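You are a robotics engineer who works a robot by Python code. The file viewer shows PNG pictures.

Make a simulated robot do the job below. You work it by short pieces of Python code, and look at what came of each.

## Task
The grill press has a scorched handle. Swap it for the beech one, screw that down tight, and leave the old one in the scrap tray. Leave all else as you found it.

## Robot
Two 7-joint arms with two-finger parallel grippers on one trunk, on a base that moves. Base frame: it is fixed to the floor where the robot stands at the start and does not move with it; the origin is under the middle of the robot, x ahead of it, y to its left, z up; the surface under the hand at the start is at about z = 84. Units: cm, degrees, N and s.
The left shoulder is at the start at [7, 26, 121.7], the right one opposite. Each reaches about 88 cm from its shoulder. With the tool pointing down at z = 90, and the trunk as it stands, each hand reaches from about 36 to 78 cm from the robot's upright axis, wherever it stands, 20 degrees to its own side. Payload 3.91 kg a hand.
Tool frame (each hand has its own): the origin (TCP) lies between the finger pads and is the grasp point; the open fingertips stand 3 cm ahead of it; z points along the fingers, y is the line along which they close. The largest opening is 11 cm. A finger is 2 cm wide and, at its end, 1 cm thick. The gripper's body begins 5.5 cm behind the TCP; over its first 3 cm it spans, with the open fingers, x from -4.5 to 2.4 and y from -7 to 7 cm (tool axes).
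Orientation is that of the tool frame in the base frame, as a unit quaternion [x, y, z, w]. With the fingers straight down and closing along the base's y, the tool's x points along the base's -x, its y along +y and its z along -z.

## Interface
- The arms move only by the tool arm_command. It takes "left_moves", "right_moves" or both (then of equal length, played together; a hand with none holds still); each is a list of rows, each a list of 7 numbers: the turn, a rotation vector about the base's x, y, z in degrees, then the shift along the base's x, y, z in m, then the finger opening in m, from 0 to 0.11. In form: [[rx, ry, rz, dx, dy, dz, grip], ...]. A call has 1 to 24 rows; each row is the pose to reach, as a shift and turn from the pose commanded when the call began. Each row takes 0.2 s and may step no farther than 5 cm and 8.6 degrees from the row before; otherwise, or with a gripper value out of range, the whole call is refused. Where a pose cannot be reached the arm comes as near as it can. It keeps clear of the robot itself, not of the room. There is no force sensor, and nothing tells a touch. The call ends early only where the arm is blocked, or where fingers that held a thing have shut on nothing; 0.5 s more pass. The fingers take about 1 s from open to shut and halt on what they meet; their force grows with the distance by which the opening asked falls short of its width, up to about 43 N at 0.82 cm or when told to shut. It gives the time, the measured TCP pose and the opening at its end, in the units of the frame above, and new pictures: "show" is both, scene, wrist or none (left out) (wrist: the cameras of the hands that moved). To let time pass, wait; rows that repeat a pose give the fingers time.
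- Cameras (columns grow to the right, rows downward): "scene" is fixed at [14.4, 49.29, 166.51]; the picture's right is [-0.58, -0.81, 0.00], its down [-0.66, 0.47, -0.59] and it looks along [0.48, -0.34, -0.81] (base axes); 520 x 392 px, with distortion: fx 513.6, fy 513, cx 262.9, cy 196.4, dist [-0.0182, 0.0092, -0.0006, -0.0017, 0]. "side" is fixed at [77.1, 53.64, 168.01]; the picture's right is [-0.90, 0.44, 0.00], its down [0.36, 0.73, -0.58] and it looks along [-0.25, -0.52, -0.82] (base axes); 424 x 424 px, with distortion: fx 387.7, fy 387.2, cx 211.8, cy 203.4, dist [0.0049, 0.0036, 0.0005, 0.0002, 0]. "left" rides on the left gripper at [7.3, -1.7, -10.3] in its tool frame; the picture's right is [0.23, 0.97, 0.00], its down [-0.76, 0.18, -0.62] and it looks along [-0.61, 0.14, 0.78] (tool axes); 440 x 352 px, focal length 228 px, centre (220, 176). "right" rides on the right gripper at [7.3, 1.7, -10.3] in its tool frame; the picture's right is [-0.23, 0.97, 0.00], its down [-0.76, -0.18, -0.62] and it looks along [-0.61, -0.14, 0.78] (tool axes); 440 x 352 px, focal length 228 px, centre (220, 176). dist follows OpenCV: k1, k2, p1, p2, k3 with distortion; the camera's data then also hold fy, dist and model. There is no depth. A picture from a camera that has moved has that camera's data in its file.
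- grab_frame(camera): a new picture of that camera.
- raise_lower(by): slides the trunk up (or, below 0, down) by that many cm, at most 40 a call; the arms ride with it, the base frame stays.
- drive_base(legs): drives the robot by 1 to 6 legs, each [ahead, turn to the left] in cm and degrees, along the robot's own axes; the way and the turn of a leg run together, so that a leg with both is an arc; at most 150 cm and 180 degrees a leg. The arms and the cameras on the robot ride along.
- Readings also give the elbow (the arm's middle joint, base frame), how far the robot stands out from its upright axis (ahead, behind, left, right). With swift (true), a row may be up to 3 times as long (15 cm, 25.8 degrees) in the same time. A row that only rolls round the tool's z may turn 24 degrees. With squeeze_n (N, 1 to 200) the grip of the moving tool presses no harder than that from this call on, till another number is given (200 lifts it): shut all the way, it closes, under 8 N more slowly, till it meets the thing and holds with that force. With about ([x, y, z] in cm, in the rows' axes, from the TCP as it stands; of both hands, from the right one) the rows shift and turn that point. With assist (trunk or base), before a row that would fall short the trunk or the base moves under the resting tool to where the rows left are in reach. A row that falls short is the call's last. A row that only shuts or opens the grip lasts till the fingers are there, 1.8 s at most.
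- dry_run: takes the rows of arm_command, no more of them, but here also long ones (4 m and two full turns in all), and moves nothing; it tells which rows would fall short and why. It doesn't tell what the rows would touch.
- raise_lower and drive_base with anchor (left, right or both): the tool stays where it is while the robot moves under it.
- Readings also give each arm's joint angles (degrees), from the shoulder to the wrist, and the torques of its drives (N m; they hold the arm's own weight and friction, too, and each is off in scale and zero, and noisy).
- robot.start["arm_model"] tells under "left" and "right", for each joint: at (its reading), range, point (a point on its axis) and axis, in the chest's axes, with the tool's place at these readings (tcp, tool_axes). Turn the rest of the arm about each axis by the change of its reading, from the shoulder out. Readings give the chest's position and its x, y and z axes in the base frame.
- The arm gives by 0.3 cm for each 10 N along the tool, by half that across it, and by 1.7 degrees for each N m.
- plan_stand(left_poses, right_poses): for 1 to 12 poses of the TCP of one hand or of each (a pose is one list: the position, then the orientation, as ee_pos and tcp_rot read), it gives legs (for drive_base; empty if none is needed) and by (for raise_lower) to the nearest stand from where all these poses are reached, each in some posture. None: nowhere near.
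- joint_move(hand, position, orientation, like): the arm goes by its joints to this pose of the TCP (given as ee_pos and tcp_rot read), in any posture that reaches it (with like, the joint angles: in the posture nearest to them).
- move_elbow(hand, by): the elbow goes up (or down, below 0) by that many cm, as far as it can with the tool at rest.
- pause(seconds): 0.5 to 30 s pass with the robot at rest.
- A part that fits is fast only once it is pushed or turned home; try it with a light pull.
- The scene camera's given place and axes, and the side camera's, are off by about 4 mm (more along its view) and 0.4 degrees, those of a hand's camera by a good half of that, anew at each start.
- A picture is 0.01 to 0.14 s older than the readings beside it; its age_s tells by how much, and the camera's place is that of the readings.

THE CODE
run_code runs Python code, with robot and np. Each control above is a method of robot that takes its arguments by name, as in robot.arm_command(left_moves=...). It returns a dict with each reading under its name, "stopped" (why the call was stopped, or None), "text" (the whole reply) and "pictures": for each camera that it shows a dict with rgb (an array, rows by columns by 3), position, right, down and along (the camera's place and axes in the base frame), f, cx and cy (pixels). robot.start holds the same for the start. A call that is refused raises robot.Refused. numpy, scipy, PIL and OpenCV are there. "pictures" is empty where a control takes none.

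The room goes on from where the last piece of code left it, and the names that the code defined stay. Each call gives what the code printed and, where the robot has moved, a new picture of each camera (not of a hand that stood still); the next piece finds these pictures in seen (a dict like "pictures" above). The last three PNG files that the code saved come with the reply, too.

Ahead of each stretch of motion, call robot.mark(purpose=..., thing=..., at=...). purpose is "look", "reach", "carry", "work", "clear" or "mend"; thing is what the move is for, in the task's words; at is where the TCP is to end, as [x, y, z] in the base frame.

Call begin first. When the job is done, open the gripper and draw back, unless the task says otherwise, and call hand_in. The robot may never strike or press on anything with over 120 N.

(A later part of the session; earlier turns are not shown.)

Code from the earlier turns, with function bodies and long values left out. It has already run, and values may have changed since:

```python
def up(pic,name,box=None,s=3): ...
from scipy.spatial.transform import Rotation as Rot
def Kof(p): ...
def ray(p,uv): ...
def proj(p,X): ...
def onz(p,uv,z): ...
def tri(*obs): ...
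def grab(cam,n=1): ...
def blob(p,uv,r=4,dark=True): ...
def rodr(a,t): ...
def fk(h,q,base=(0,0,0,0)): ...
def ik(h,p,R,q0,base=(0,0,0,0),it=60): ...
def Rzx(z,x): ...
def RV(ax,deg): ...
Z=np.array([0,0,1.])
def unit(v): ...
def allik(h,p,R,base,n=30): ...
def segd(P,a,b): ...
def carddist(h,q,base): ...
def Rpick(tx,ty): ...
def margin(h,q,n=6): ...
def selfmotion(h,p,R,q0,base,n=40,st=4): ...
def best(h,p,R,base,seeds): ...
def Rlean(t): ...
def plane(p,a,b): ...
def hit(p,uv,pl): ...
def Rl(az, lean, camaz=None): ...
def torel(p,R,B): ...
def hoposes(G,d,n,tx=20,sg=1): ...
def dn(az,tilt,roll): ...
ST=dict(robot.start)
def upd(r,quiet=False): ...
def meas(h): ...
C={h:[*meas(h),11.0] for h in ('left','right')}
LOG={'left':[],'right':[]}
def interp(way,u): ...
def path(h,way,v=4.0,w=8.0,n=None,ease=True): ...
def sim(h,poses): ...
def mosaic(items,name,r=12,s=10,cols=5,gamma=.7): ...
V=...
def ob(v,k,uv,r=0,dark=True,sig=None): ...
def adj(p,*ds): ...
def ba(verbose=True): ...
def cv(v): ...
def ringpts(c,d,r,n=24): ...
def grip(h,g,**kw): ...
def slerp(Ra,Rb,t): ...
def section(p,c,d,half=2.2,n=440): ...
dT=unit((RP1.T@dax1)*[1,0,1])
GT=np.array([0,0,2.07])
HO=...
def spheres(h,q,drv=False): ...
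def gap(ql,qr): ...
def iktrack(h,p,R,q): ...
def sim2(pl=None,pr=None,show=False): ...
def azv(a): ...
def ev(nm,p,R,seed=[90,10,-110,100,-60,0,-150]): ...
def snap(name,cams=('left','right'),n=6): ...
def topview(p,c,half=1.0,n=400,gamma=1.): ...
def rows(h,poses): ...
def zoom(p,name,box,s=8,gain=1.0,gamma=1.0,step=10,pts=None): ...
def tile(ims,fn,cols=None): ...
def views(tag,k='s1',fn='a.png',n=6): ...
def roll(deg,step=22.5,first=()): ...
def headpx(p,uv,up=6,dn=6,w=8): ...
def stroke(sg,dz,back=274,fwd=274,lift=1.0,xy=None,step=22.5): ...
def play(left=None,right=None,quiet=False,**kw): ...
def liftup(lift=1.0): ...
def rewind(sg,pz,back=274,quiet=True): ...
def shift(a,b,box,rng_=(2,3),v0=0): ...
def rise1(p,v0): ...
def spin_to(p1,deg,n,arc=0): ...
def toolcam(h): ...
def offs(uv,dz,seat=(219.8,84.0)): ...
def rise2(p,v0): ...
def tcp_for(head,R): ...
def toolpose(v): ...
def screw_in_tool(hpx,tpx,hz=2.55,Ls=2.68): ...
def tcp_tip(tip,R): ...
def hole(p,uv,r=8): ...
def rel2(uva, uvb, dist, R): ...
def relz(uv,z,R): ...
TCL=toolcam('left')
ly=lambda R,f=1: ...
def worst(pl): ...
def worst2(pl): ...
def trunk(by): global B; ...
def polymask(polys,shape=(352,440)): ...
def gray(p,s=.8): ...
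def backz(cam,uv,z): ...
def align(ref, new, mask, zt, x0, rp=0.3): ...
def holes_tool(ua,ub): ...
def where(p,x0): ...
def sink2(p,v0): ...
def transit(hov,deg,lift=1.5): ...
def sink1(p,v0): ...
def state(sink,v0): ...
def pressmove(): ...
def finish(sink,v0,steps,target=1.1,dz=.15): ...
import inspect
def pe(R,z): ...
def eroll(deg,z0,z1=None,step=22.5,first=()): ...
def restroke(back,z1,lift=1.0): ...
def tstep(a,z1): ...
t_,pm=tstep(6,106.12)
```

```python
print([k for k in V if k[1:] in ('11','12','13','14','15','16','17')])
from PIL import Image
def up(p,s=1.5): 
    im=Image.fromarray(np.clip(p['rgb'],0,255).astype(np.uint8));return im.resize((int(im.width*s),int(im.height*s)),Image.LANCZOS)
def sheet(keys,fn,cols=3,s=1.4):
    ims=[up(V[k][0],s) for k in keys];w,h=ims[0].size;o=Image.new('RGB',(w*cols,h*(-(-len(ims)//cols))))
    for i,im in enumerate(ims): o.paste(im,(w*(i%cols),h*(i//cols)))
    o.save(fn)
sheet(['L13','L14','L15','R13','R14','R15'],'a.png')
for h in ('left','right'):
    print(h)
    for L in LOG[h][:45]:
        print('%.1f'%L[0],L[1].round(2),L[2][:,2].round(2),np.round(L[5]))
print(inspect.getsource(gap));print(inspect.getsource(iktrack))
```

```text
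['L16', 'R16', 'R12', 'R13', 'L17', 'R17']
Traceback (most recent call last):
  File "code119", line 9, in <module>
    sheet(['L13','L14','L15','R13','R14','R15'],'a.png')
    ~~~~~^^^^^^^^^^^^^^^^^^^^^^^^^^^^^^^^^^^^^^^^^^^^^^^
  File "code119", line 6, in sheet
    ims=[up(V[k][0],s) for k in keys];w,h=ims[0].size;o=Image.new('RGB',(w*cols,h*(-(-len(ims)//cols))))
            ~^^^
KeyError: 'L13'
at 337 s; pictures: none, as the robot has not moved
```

```python
G_=globals();print([k for k in G_ if k[0] in 'LR' and k[1:].isdigit()])
def pic(k): return V[k][0] if k in V else G_[k]
def sheet(keys,fn,cols=3,s=1.4):
    ims=[up(pic(k) if isinstance(k,str) else k,s) for k in keys];w=max(i.width for i in ims);h=max(i.height for i in ims);o=Image.new('RGB',(w*cols,h*(-(-len(ims)//cols))))
    for i,im in enumerate(ims): o.paste(im,(w*(i%cols),h*(i//cols)))
    o.save(fn)
sheet(['L13','L14','L15','R13','R14','R15'],'a.png')
for i,(a,b) in enumerate(zip(LOG['left'][:32],LOG['right'][:32])):
    print('%.1f'%a[0],a[1].round(1),a[2][:,2].round(2),np.round(a[5]),'|',b[1].round(1),b[2][:,2].round(2),np.round(b[5]),a[7][2])
```

```text
['R0', 'L0', 'L1', 'R1', 'L2', 'R2', 'L3', 'L4', 'L5', 'L6', 'L7', 'L8', 'L9', 'L10', 'L11', 'R11', 'R12', 'L12', 'R13', 'L13', 'R14', 'L14', 'R15', 'L15', 'R47', 'R72', 'R73', 'R74', 'R75', 'R76']
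10.7 [83.1  1.4 95.5] [ 0.05  0.36 -0.93] [  89.   10. -133.   66.  -70.    7.  -93.] | [ 46.5 -54.4 124.2] [ 0.  0. -1.] [-30. 133.  37. 133. -62.  24. 163.] 136.74
12.4 [84.   5.7 87.4] [-0.03  0.26 -0.97] [  77.   15. -126.   51.  -65.    7. -110.] | [ 46.5 -54.4 124.2] [ 0.  0. -1.] [-30. 133.  37. 133. -62.  24. 163.] 136.75
13.2 [84.   5.7 87.4] [-0.03  0.26 -0.97] [  77.   15. -126.   51.  -65.    7. -110.] | [ 46.5 -54.4 124.2] [ 0.  0. -1.] [-30. 133.  37. 133. -62.  24. 163.] 136.75
17.0 [72.1 -0.6 91.8] [-0.06  0.29 -0.96] [  86.   13. -129.   86.  -66.    3.  -78.] | [ 46.5 -54.4 124.2] [ 0.  0. -1.] [-30. 133.  37. 133. -62.  24. 163.] 136.57
18.5 [71.7  0.7 87.5] [-0.06  0.29 -0.96] [  80.   15. -126.   80.  -67.   -2.  -83.] | [ 46.5 -54.4 124.2] [ 0.  0. -1.] [-30. 133.  37. 133. -62.  24. 163.] 136.6
19.4 [71.7  0.7 87.5] [-0.06  0.29 -0.96] [  80.   15. -126.   80.  -67.   -2.  -83.] | [ 46.5 -54.4 124.2] [ 0.  0. -1.] [-30. 133.  37. 133. -62.  24. 163.] 136.6
20.6 [72.   0.4 89.5] [-0.06  0.29 -0.96] [  82.   15. -125.   82.  -69.   -1.  -82.] | [ 46.5 -54.4 124.2] [ 0.  0. -1.] [-30. 133.  37. 133. -62.  24. 163.] 136.6
25.4 [ 61.7 -26.7 117.5] [-0.32 -0.63 -0.71] [ 82.  20. -76. 106. -59.   7.  82.] | [ 46.5 -54.4 124.2] [ 0.  0. -1.] [-30. 133.  37. 133. -63.  24. 163.] 136.59
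30.6 [ 61.7 -26.7 117.5] [-0.32 -0.63 -0.71] [ 81.  20. -76. 106. -60.   7.  82.] | [ 59.8 -31.7 118.7] [ 0.29  0.8  -0.53] [ 58.  44. -48. 123. -61.   7. -10.] 136.63
32.1 [ 61.7 -26.7 117.5] [-0.32 -0.63 -0.71] [ 81.  20. -76. 106. -60.   7.  82.] | [ 61.4 -27.4 115.7] [ 0.29  0.8  -0.53] [ 56.  38. -52. 120. -60.  -1. -13.] 136.63
33.0 [ 61.7 -26.7 117.5] [-0.32 -0.63 -0.71] [ 81.  20. -76. 106. -60.   7.  82.] | [ 61.4 -27.4 115.7] [ 0.29  0.8  -0.53] [ 56.  37. -52. 120. -60.  -1. -13.] 136.63
34.2 [ 61.7 -26.7 117.5] [-0.32 -0.63 -0.71] [ 81.  20. -76. 106. -60.   7.  82.] | [ 61.4 -27.4 115.7] [ 0.29  0.8  -0.53] [ 56.  37. -52. 120. -60.  -1. -13.] 136.63
38.6 [ 72.  -14.2  94.5] [-0.46 -0.32 -0.83] [  77.   16. -107.   64.  -59.   31.   12.] | [ 65.  -19.1 109.8] [ 0. -0. -1.] [ 102.   -6. -108.   91.  -71.   11.  106.] 136.64
40.9 [ 72.  -14.2  94.5] [-0.46 -0.32 -0.83] [  77.   16. -107.   65.  -59.   31.   13.] | [ 65.1 -19.1 107. ] [ 0.  0. -1.] [  99.   -7. -110.   90.  -70.    9.  155.] 136.55
42.8 [ 72.  -14.2  94.5] [-0.46 -0.32 -0.83] [  77.   16. -107.   65.  -59.   31.   13.] | [ 65.1 -19.1 106.9] [ 0.  0. -1.] [ 103.   -8. -116.   91.  -63.   12.  110.] 136.58
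46.4 [ 72.  -14.2  94.5] [-0.46 -0.32 -0.83] [  77.   16. -107.   65.  -59.   31.   12.] | [ 65.1 -19.1 106.9] [ 0.  0. -1.] [ 107.  -10. -122.   92.  -54.   16. -132.] 136.7
50.2 [ 72.  -14.2  94.5] [-0.46 -0.32 -0.83] [  77.   16. -107.   65.  -59.   31.   12.] | [ 65.1 -19.1 106.9] [ 0.  0. -1.] [ 100.   -7. -111.   90.  -68.   10.  137.] 136.71
53.1 [ 72.  -14.2  94.5] [-0.46 -0.32 -0.83] [  77.   16. -107.   65.  -59.   31.   12.] | [ 65.1 -19.1 106.9] [ 0.  0. -1.] [ 108.  -11. -124.   93.  -52.   16. -130.] 136.75
54.1 [ 72.  -14.2  94.5] [-0.46 -0.32 -0.83] [  77.   16. -107.   65.  -59.   31.   12.] | [ 65.1 -19.1 107.9] [ 0.  0. -1.] [ 109.  -11. -123.   93.  -52.   17. -131.] 136.63
57.4 [ 72.  -14.2  94.5] [-0.46 -0.32 -0.83] [  77.   16. -107.   65.  -59.   31.   12.] | [ 65.  -19.1 107. ] [ 0.  0. -1.] [  98.   -6. -108.   90.  -71.    8.  136.] 136.69
60.5 [ 72.  -14.2  94.5] [-0.46 -0.32 -0.83] [  77.   16. -107.   65.  -59.   31.   12.] | [ 65.  -19.1 107. ] [ 0.  0. -1.] [ 108.  -10. -123.   93.  -53.   16. -131.] 136.63
64.2 [ 72.  -14.2  94.5] [-0.46 -0.32 -0.83] [  77.   16. -107.   65.  -59.   31.   12.] | [ 65.  -19.1 107.1] [ 0.  0. -1.] [  98.   -6. -108.   90.  -71.    8.  136.] 136.53
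67.3 [ 72.  -14.2  94.5] [-0.46 -0.32 -0.83] [  77.   16. -107.   65.  -59.   31.   12.] | [ 65.  -19.1 107.1] [ 0.  0. -1.] [ 109.  -11. -124.   93.  -52.   17. -131.] 136.55
71.0 [ 72.  -14.2  94.5] [-0.46 -0.32 -0.83] [  77.   16. -107.   64.  -59.   31.   12.] | [ 65.  -19.1 107.2] [ 0.  0. -1.] [  99.   -7. -110.   90.  -70.    9.  137.] 136.71
74.1 [ 72.  -14.2  94.5] [-0.46 -0.32 -0.83] [  77.   16. -107.   65.  -59.   31.   12.] | [ 65.  -19.1 107.2] [ 0.  0. -1.] [ 108.  -10. -122.   93.  -54.   16. -131.] 136.55
77.6 [ 72.  -14.2  94.5] [-0.46 -0.32 -0.83] [  77.   16. -107.   65.  -59.   31.   12.] | [ 65.  -19.1 107.2] [ 0.  0. -1.] [ 100.   -7. -110.   90.  -68.   10.  137.] 136.72
80.6 [ 72.  -14.2  94.5] [-0.46 -0.32 -0.83] [  77.   16. -107.   65.  -59.   31.   12.] | [ 65.  -19.1 107.2] [ 0.  0. -1.] [ 109.  -11. -124.   94.  -52.   16. -130.] 136.59
84.3 [ 72.  -14.2  94.5] [-0.46 -0.32 -0.83] [  77.   16. -107.   65.  -59.   31.   12.] | [ 65.  -19.1 107.3] [ 0.  0. -1.] [  99.   -7. -109.   90.  -70.    9.  137.] 136.55
87.5 [ 72.  -14.2  94.5] [-0.46 -0.32 -0.83] [  77.   16. -107.   64.  -59.   31.   12.] | [ 65.  -19.1 107.3] [ 0.  0. -1.] [ 109.  -11. -124.   93.  -52.   16. -130.] 136.66
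91.1 [ 72.  -14.2  94.5] [-0.46 -0.32 -0.83] [  77.   16. -107.   65.  -59.   31.   12.] | [ 65.  -19.1 107.4] [ 0.  0. -1.] [  99.   -7. -109.   90.  -70.    9.  137.] 136.64
94.2 [ 72.  -14.2  94.5] [-0.46 -0.32 -0.83] [  77.   16. -107.   65.  -59.   31.   12.] | [ 65.  -19.1 107.4] [ 0.  0. -1.] [ 110.  -11. -125.   93.  -51.   18. -130.] 136.51
95.3 [ 72.  -14.2  94.5] [-0.46 -0.32 -0.83] [  77.   16. -107.   65.  -59.   31.   12.] | [ 65.  -19.1 109.4] [ 0.  0. -1.] [ 112.  -10. -123.   94.  -51.   19. -129.] 136.51
at 337 s; pictures: a.png
```

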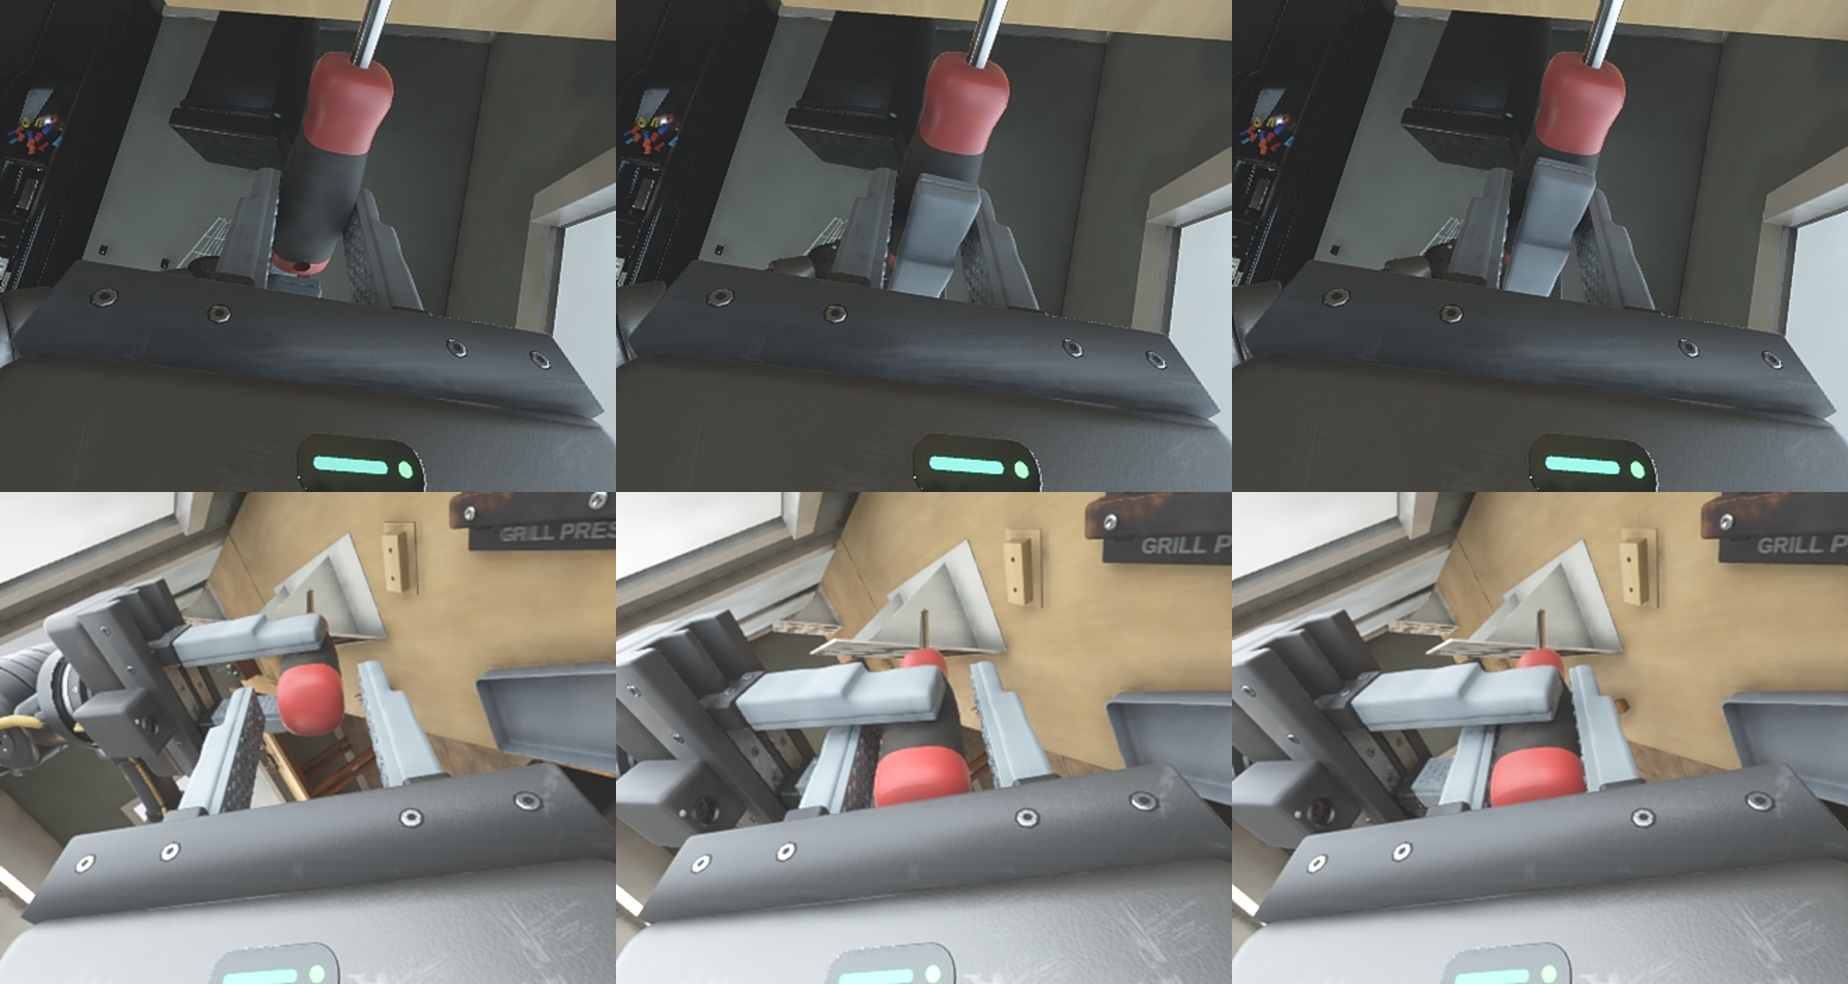

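```python
print([k for k in V if k[0]=='R'][-25:])
ks=['R15','R69','R80','R78']
tile([zoom(pic(k),None,(170,70,270,230),5,gamma=.6) for k in ks],'a.png')
```

```text
['R18', 'R19', 'R20', 'R21', 'R22', 'R23', 'R24', 'R25', 'R26', 'R27', 'R37', 'R57', 'R67', 'R68', 'R69', 'R70', 'R71', 'R72', 'R77', 'R78', 'R79', 'R80', 'R81', 'R82', 'R83']
at 337 s; pictures: a.png
```

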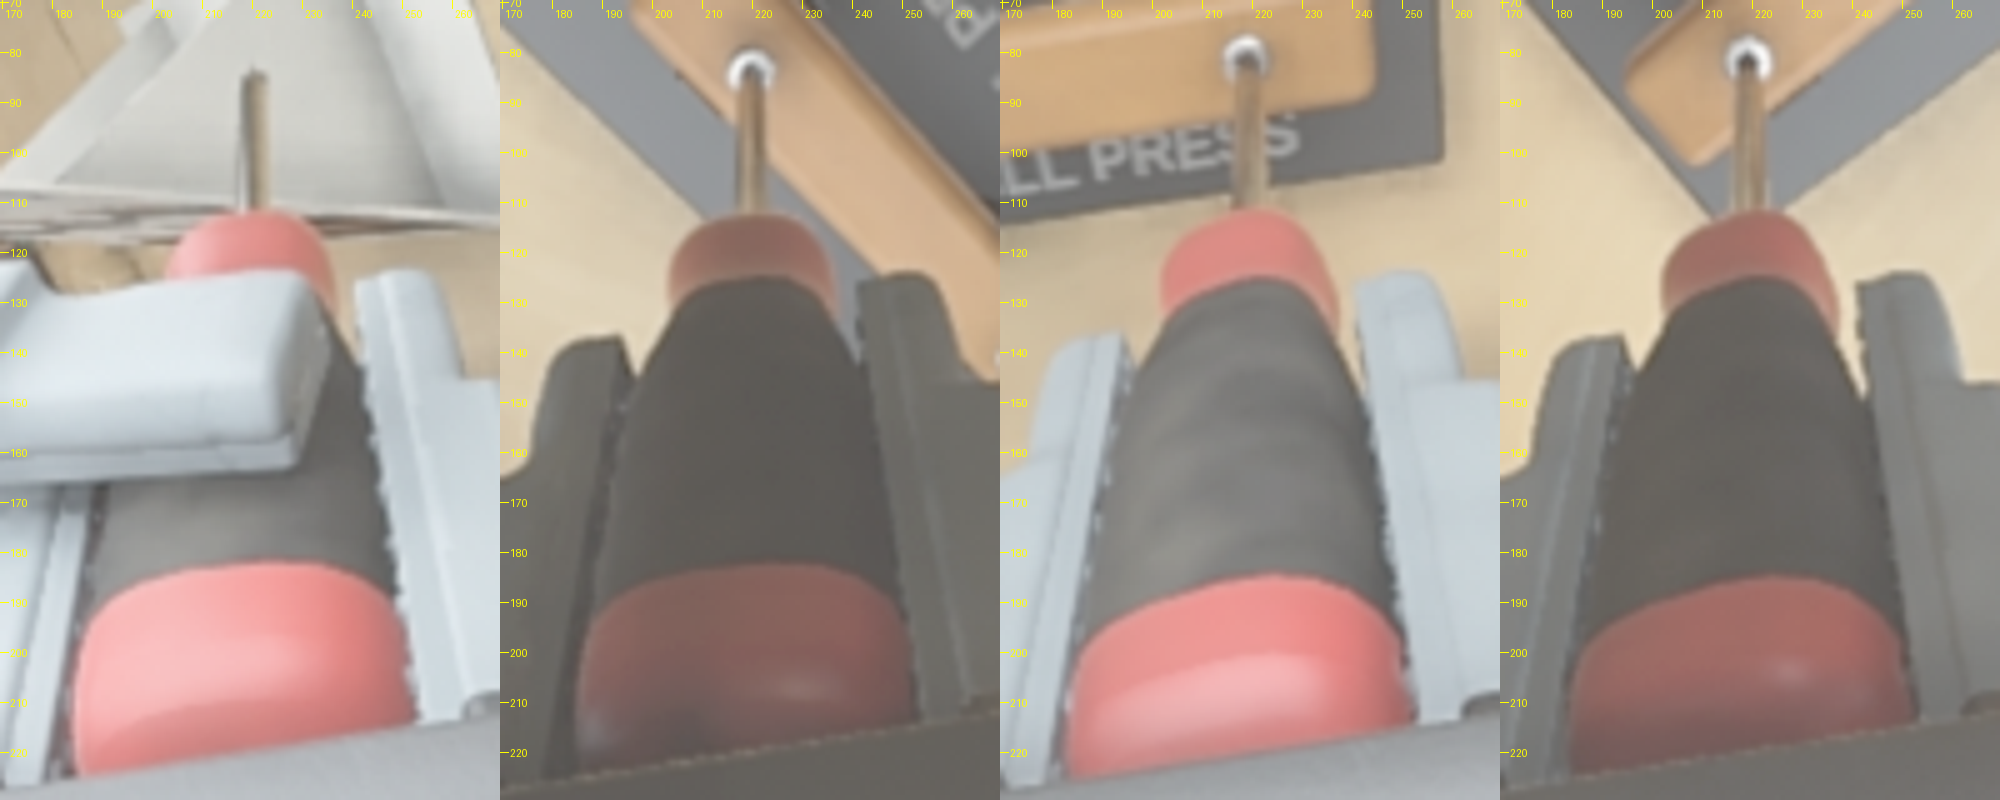

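```python
dz=np.array([0,0,5.5]);pLh,RLh=HO['L'][0]+dz,HO['L'][1];pRh,RRh=HO['R'][0]+dz,HO['R'][1]
p,R,g=C['right'];Re=RV(Z,2.5)@R
off=[(p+[0,0,.5],Re,g),(p+[0,0,1.2],Re,g),(p+[0,0,2.2],Re,g),(p+[0,0,3.6],Re,g)]
sv=C['right'];C['right']=list(off[-1])
pr=path('right',[([59.5,-30,117],slerp(Re,RRh,.3),None),(pRh,RRh,None)],n=18);C['right']=sv;pr=off+pr
pl0=C['left'];preL=pLh-5.5*RLh[:,2]
pl=path('left',[([74,-13.5,108],slerp(pl0[1],RLh,.25),None),([73,-14.5,124],slerp(pl0[1],RLh,.75),None),(pLh-9*RLh[:,2],RLh,5.2),(preL,RLh,5.2,2)],n=22)
sim2(pl,pr,True);print(worst2(pl[::3]))
def steps(h,ps):
    a=[C[h]]+ps;return max(np.linalg.norm(y[0]-x[0]) for x,y in zip(a,a[1:])).round(2),max(np.degrees(Rot.from_matrix(y[1]@x[1].T).magnitude()) for x,y in zip(a,a[1:])).round(2)
print(steps('left',pl),steps('right',pr))
print(np.array([p+15.6*R[:,2] for p,R,g in pr]).round(1)[::2])
```

```text
22 rows; err 0.02 marginL 24 marginR 15 card 13.8 gap 1.3 [ 93.  27. -86. 110. -50.  15.  86.] [ 55.  37. -51. 121. -60.  -1. -12.]
[14.2 14.5 14.6 14.7 14.7 15.2 15.4 15.4 15.4 15.2 14.7 14.4 14.3 12.9
 11.   9.3  7.8  6.   4.8  3.5  2.   1.3]
every row is in reach
[[12.3 15.7 20.  23.7 27.1 26.8 25.8 24.2]
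 [15.4 19.1 22.8 25.2 27.7 26.8 25.8 24.2]]
(np.float64(2.32), np.float64(2.5)) (np.float64(1.51), np.float64(5.8))
[[ 61.3 -28.3  91. ]
 [ 61.3 -28.3  92.7]
 [ 61.6 -28.2  94.8]
 [ 62.5 -27.7  97.9]
 [ 63.2 -27.  101.2]
 [ 64.3 -25.4 103.2]
 [ 65.4 -23.3 104.8]
 [ 66.2 -21.2 106.6]
 [ 66.5 -19.1 108.5]
 [ 66.5 -17.2 110.4]
 [ 66.1 -15.3 112.4]]
at 337 s; pictures: scene, side
```

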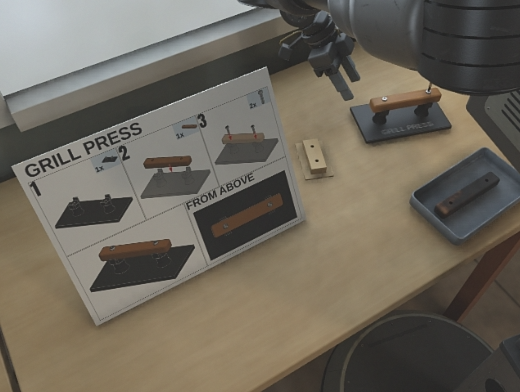

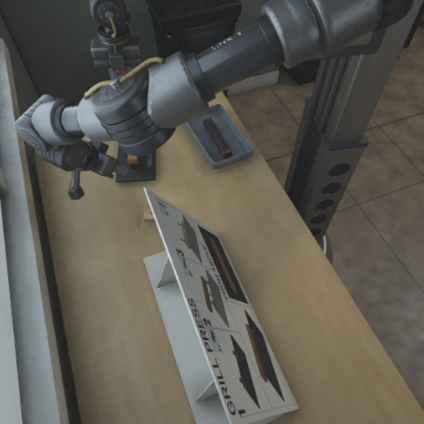

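```python
robot.mark(purpose='carry',thing='screwdriver',at=list(pRh))
play(left=pl,right=pr)
snap('84');sheet(['L84','R84','L15','R15'],'a.png',2,2)
```

```text
t 341.6 left cmd [ 63.41 -23.26 126.88] err [0.2  0.31 0.08] [-0.25  0.02  0.06] g 5.08 q [83.8, 24.9, -71.2, 108.6, -63.8, 12.3, 82.8] tq [21.26, 0.73, 9.39, 1.62, 1.11, 0.09, 0.16]
t 341.6 right cmd [ 61.4  -27.36 121.2 ] err [ 0.01  0.22 -0.06] [ 0.54  0.24 -0.33] g 2.86 q [82.9, 43.6, -95.2, 121.4, -26.7, 2.3, -7.4] tq [19.92, 0.48, 9.69, 0.46, 1.75, 0.02, -0.17]
at 342 s; pictures: scene, right, left, side, a.png
```

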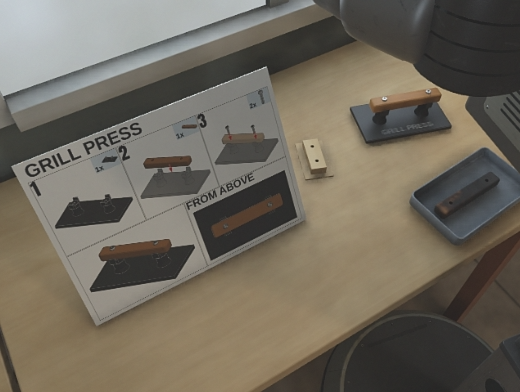

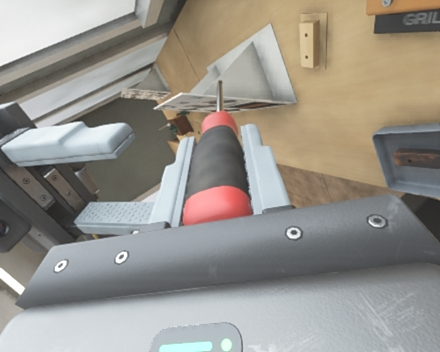

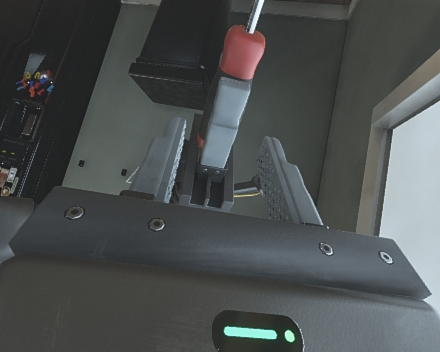

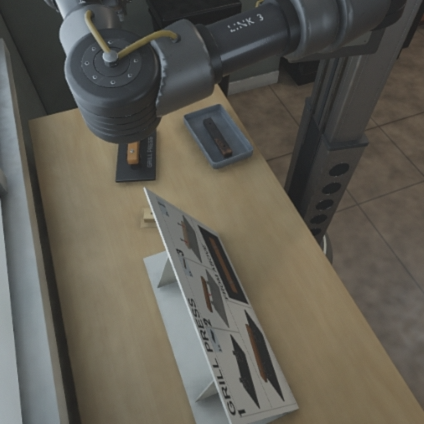

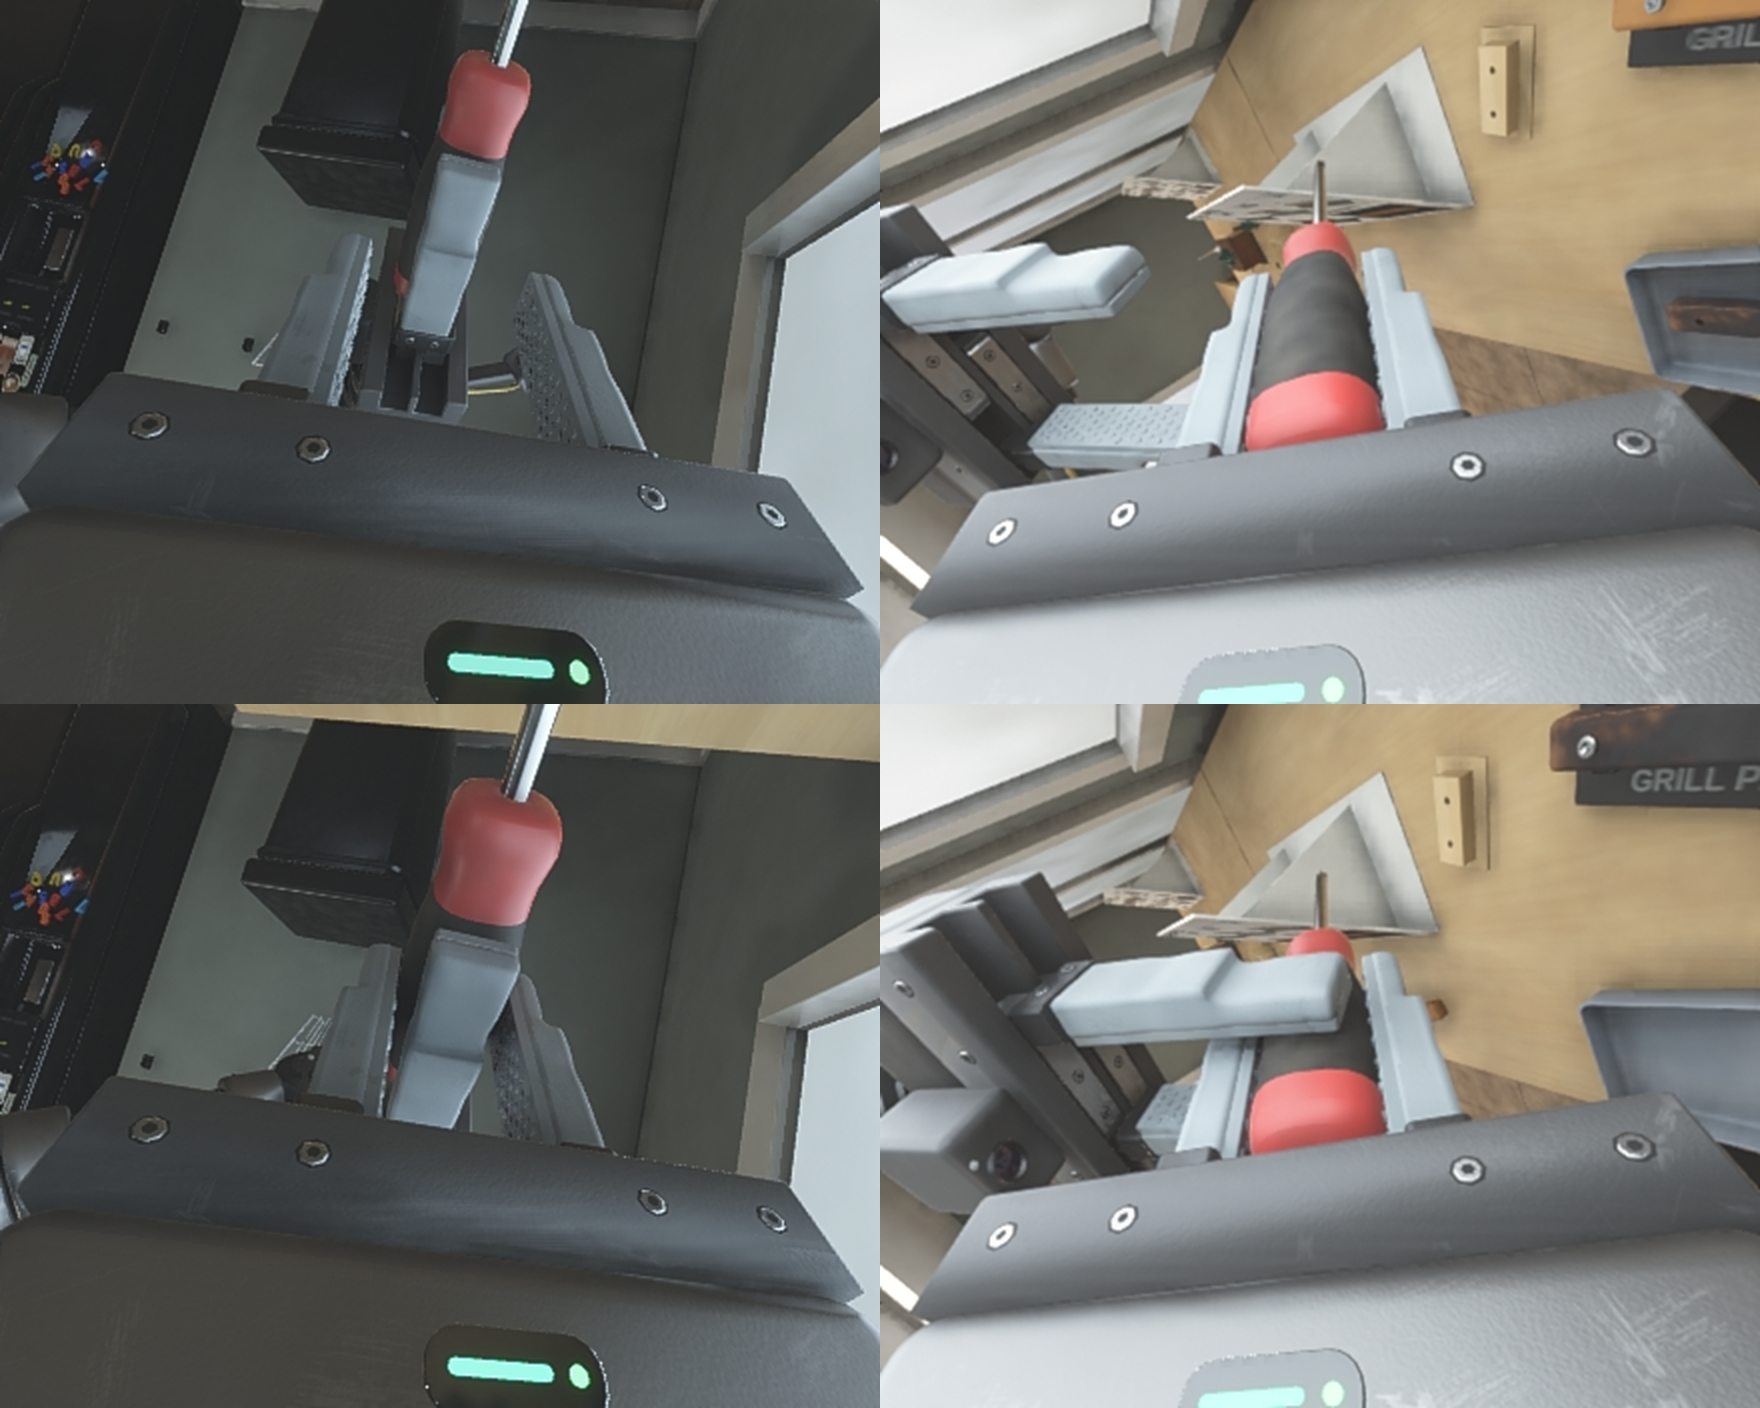

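```python
pl_,Rl_=meas('left');pr_,Rr_=meas('right')
print('now',Rl_.T@(pr_-pl_),'then',HO['Lm'][1].T@(HO['Rm'][0]-HO['Lm'][0]))
print(np.degrees(Rot.from_matrix((Rl_.T@Rr_)@(HO['Lm'][1].T@HO['Rm'][1]).T).as_rotvec()))
nT=np.array([-0.215,0,-0.977])
def ax(off): 
    P=[GT+off+dT*s for s in (5,6,6.5,7,8,9)]+[GT+off+dT*3.8+nT*1.9+[0,y,0] for y in (-1,1)]
    return [proj(TCL,x) for x in P]
tile([zoom(pic('L15'),None,(190,0,300,160),6,gamma=.7,pts=ax(np.zeros(3))),zoom(pic('L84'),None,(190,0,300,160),6,gamma=.7,pts=ax(np.array([0,0,5.5])))],'a.png')
```

```text
now [0.759 0.004 7.463] then [ 0.811 -0.027  1.945]
[ 0.62   0.672 -0.152]
at 342 s; pictures: a.png
```

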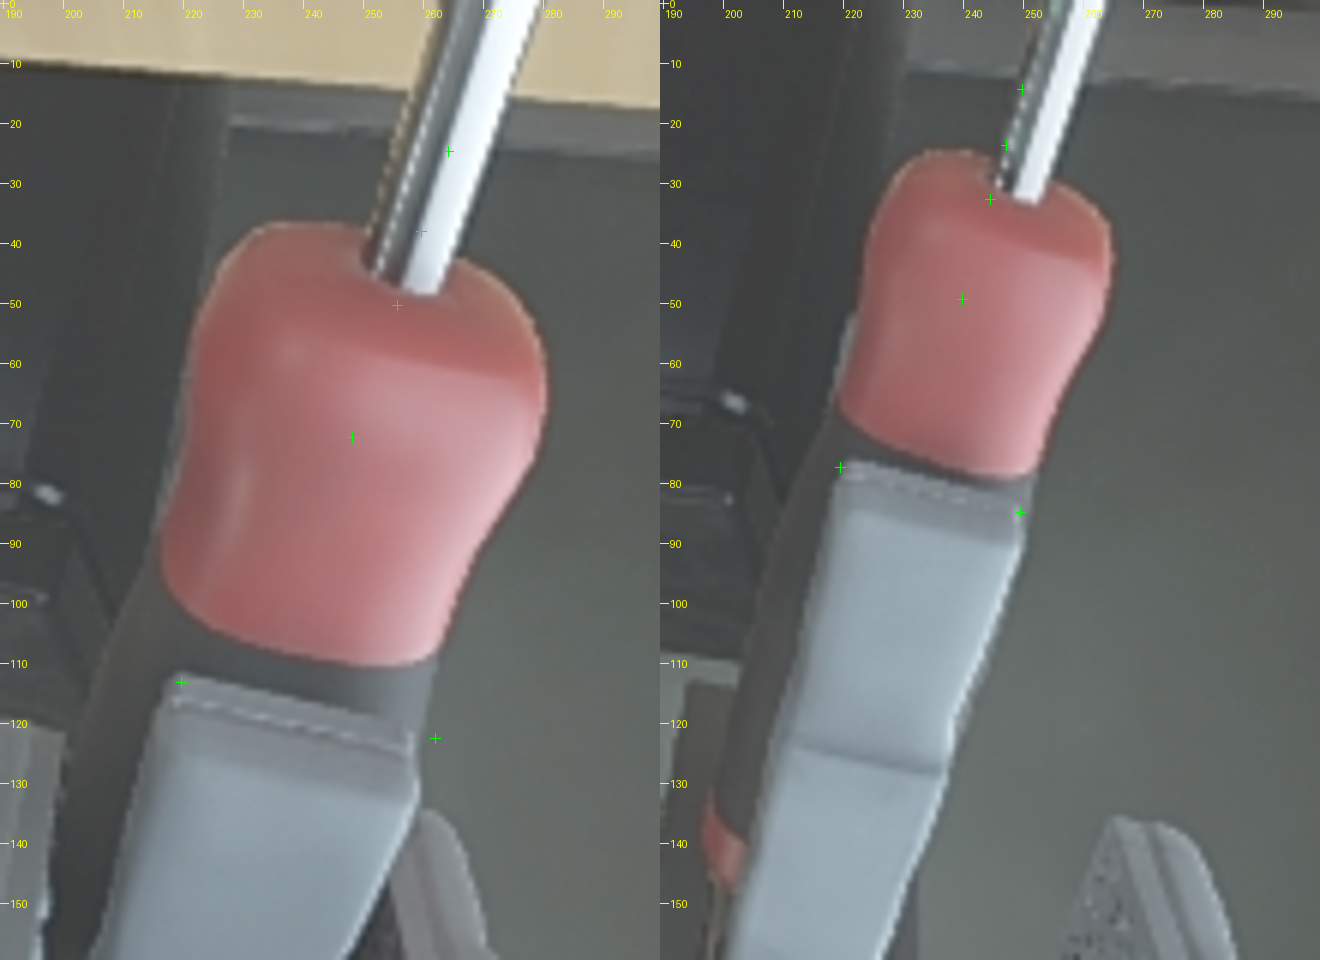

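```python
pLg=pLh+RLh@[0,.17,.25]
robot.mark(purpose='reach',thing='screwdriver',at=list(pLg))
play(left=path('left',[(pLg,RLh,4.8)],v=1.3))
snap('85');sheet(['L85','R85','L15','R15'],'a.png',2,2)
tile([zoom(pic('L15'),None,(190,0,300,160),6,gamma=.7,pts=ax(np.zeros(3))),zoom(pic('L85'),None,(190,0,300,160),6,gamma=.7,pts=ax(np.array([0,0,-.25])))],'b.png')
```

```text
t 343.2 left cmd [ 61.74 -26.92 122.78] err [ 0.18  0.33 -0.05] [-0.17 -0.1   0.02] g 4.77 q [80.0, 19.8, -75.0, 105.7, -60.6, 6.4, 80.7] tq [21.17, 0.38, 9.22, 2.46, 1.16, 0.06, 0.08]
at 343 s; pictures: scene, left, side, a.png, b.png
```

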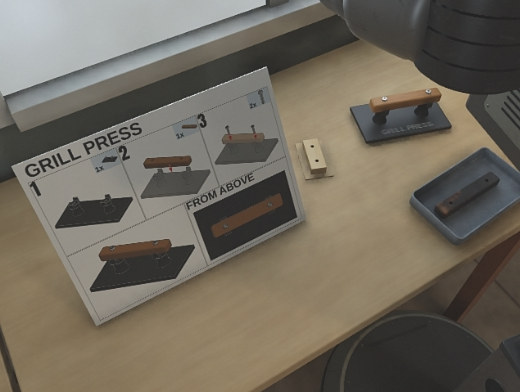

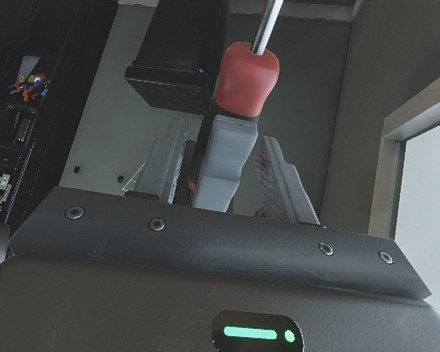

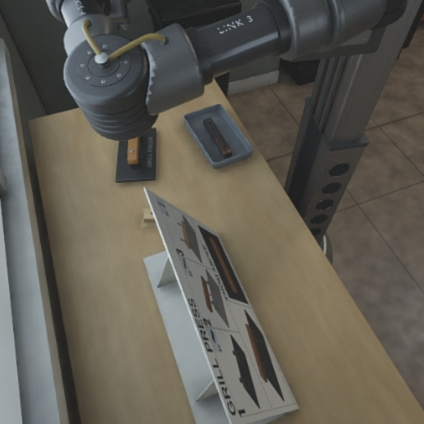

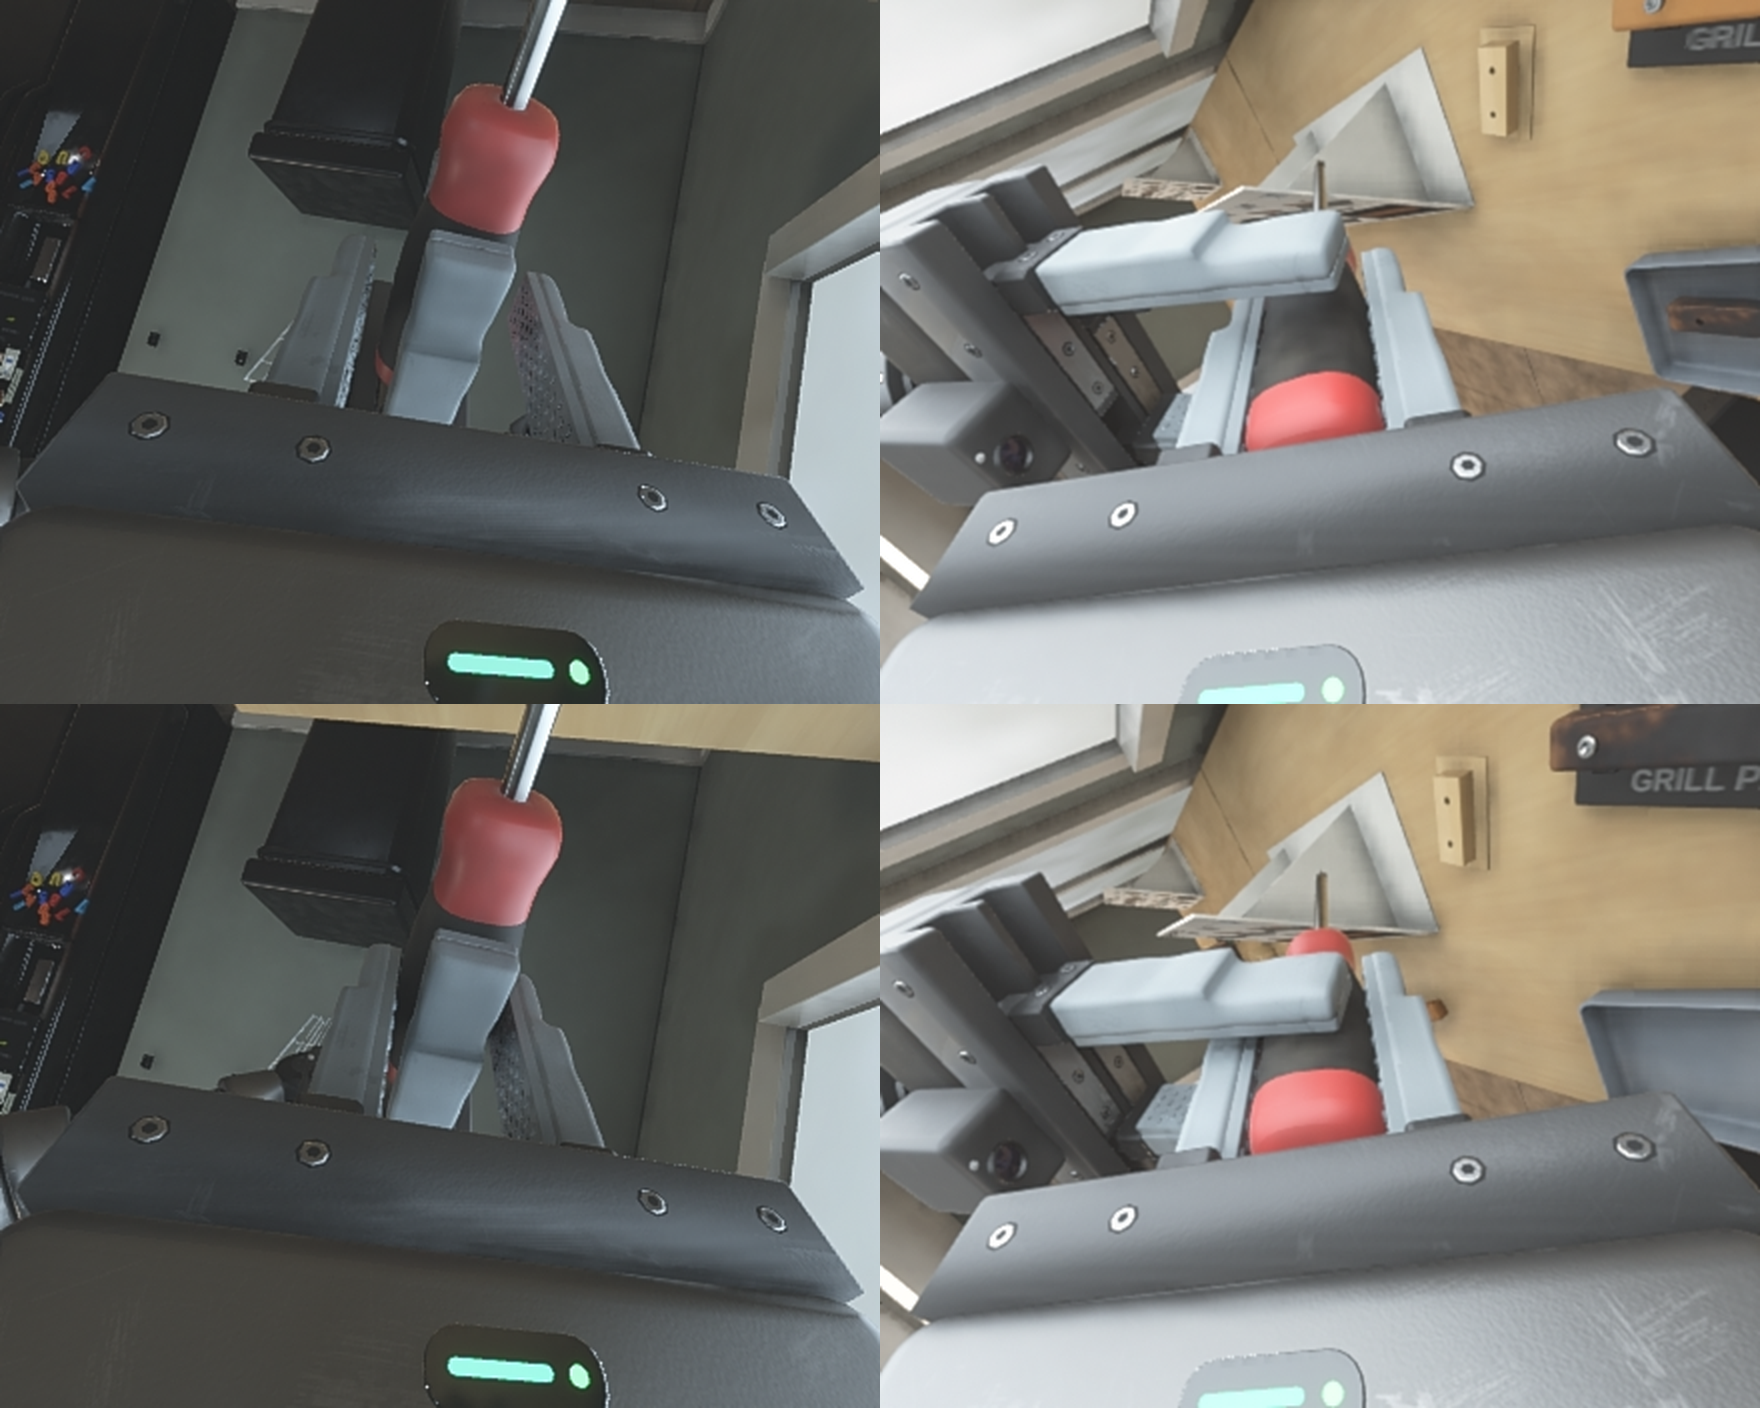

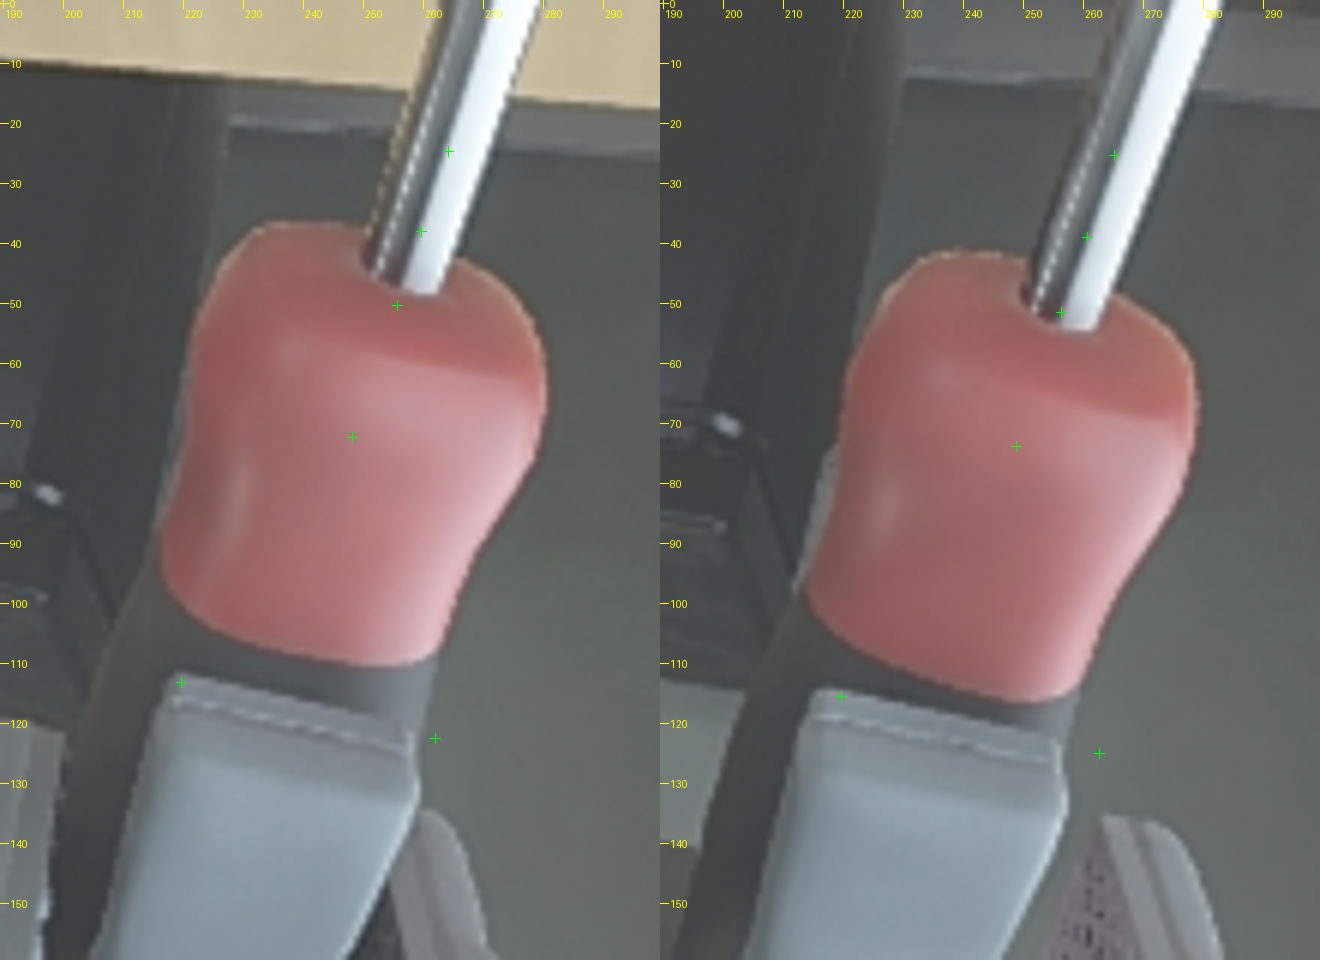

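```python
grip('left',0,squeeze_n=28)
print(ST['left_grip_width'],ST['right_grip_width'],meas('right')[0]-C['right'][0],ST['right_joint torques'])
snap('86');sheet(['L86','R86','L15','R15'],'a.png',2,2)
```

```text
t 344.2 left cmd [ 61.74 -26.92 122.78] err [ 0.18  0.21 -0.1 ] [-0.1  -0.1  -0.17] g 3.3 q [80.0, 19.8, -74.9, 105.7, -60.7, 6.5, 80.7] tq [21.82, 0.55, 9.02, 1.31, 1.31, -0.24, 0.03]
3.3 2.86 [ 0.003  0.121 -0.009] [18.04, 0.2, 9.29, 1.98, 1.88, 0.64, -0.24]
at 344 s; pictures: scene, left, side, a.png
```

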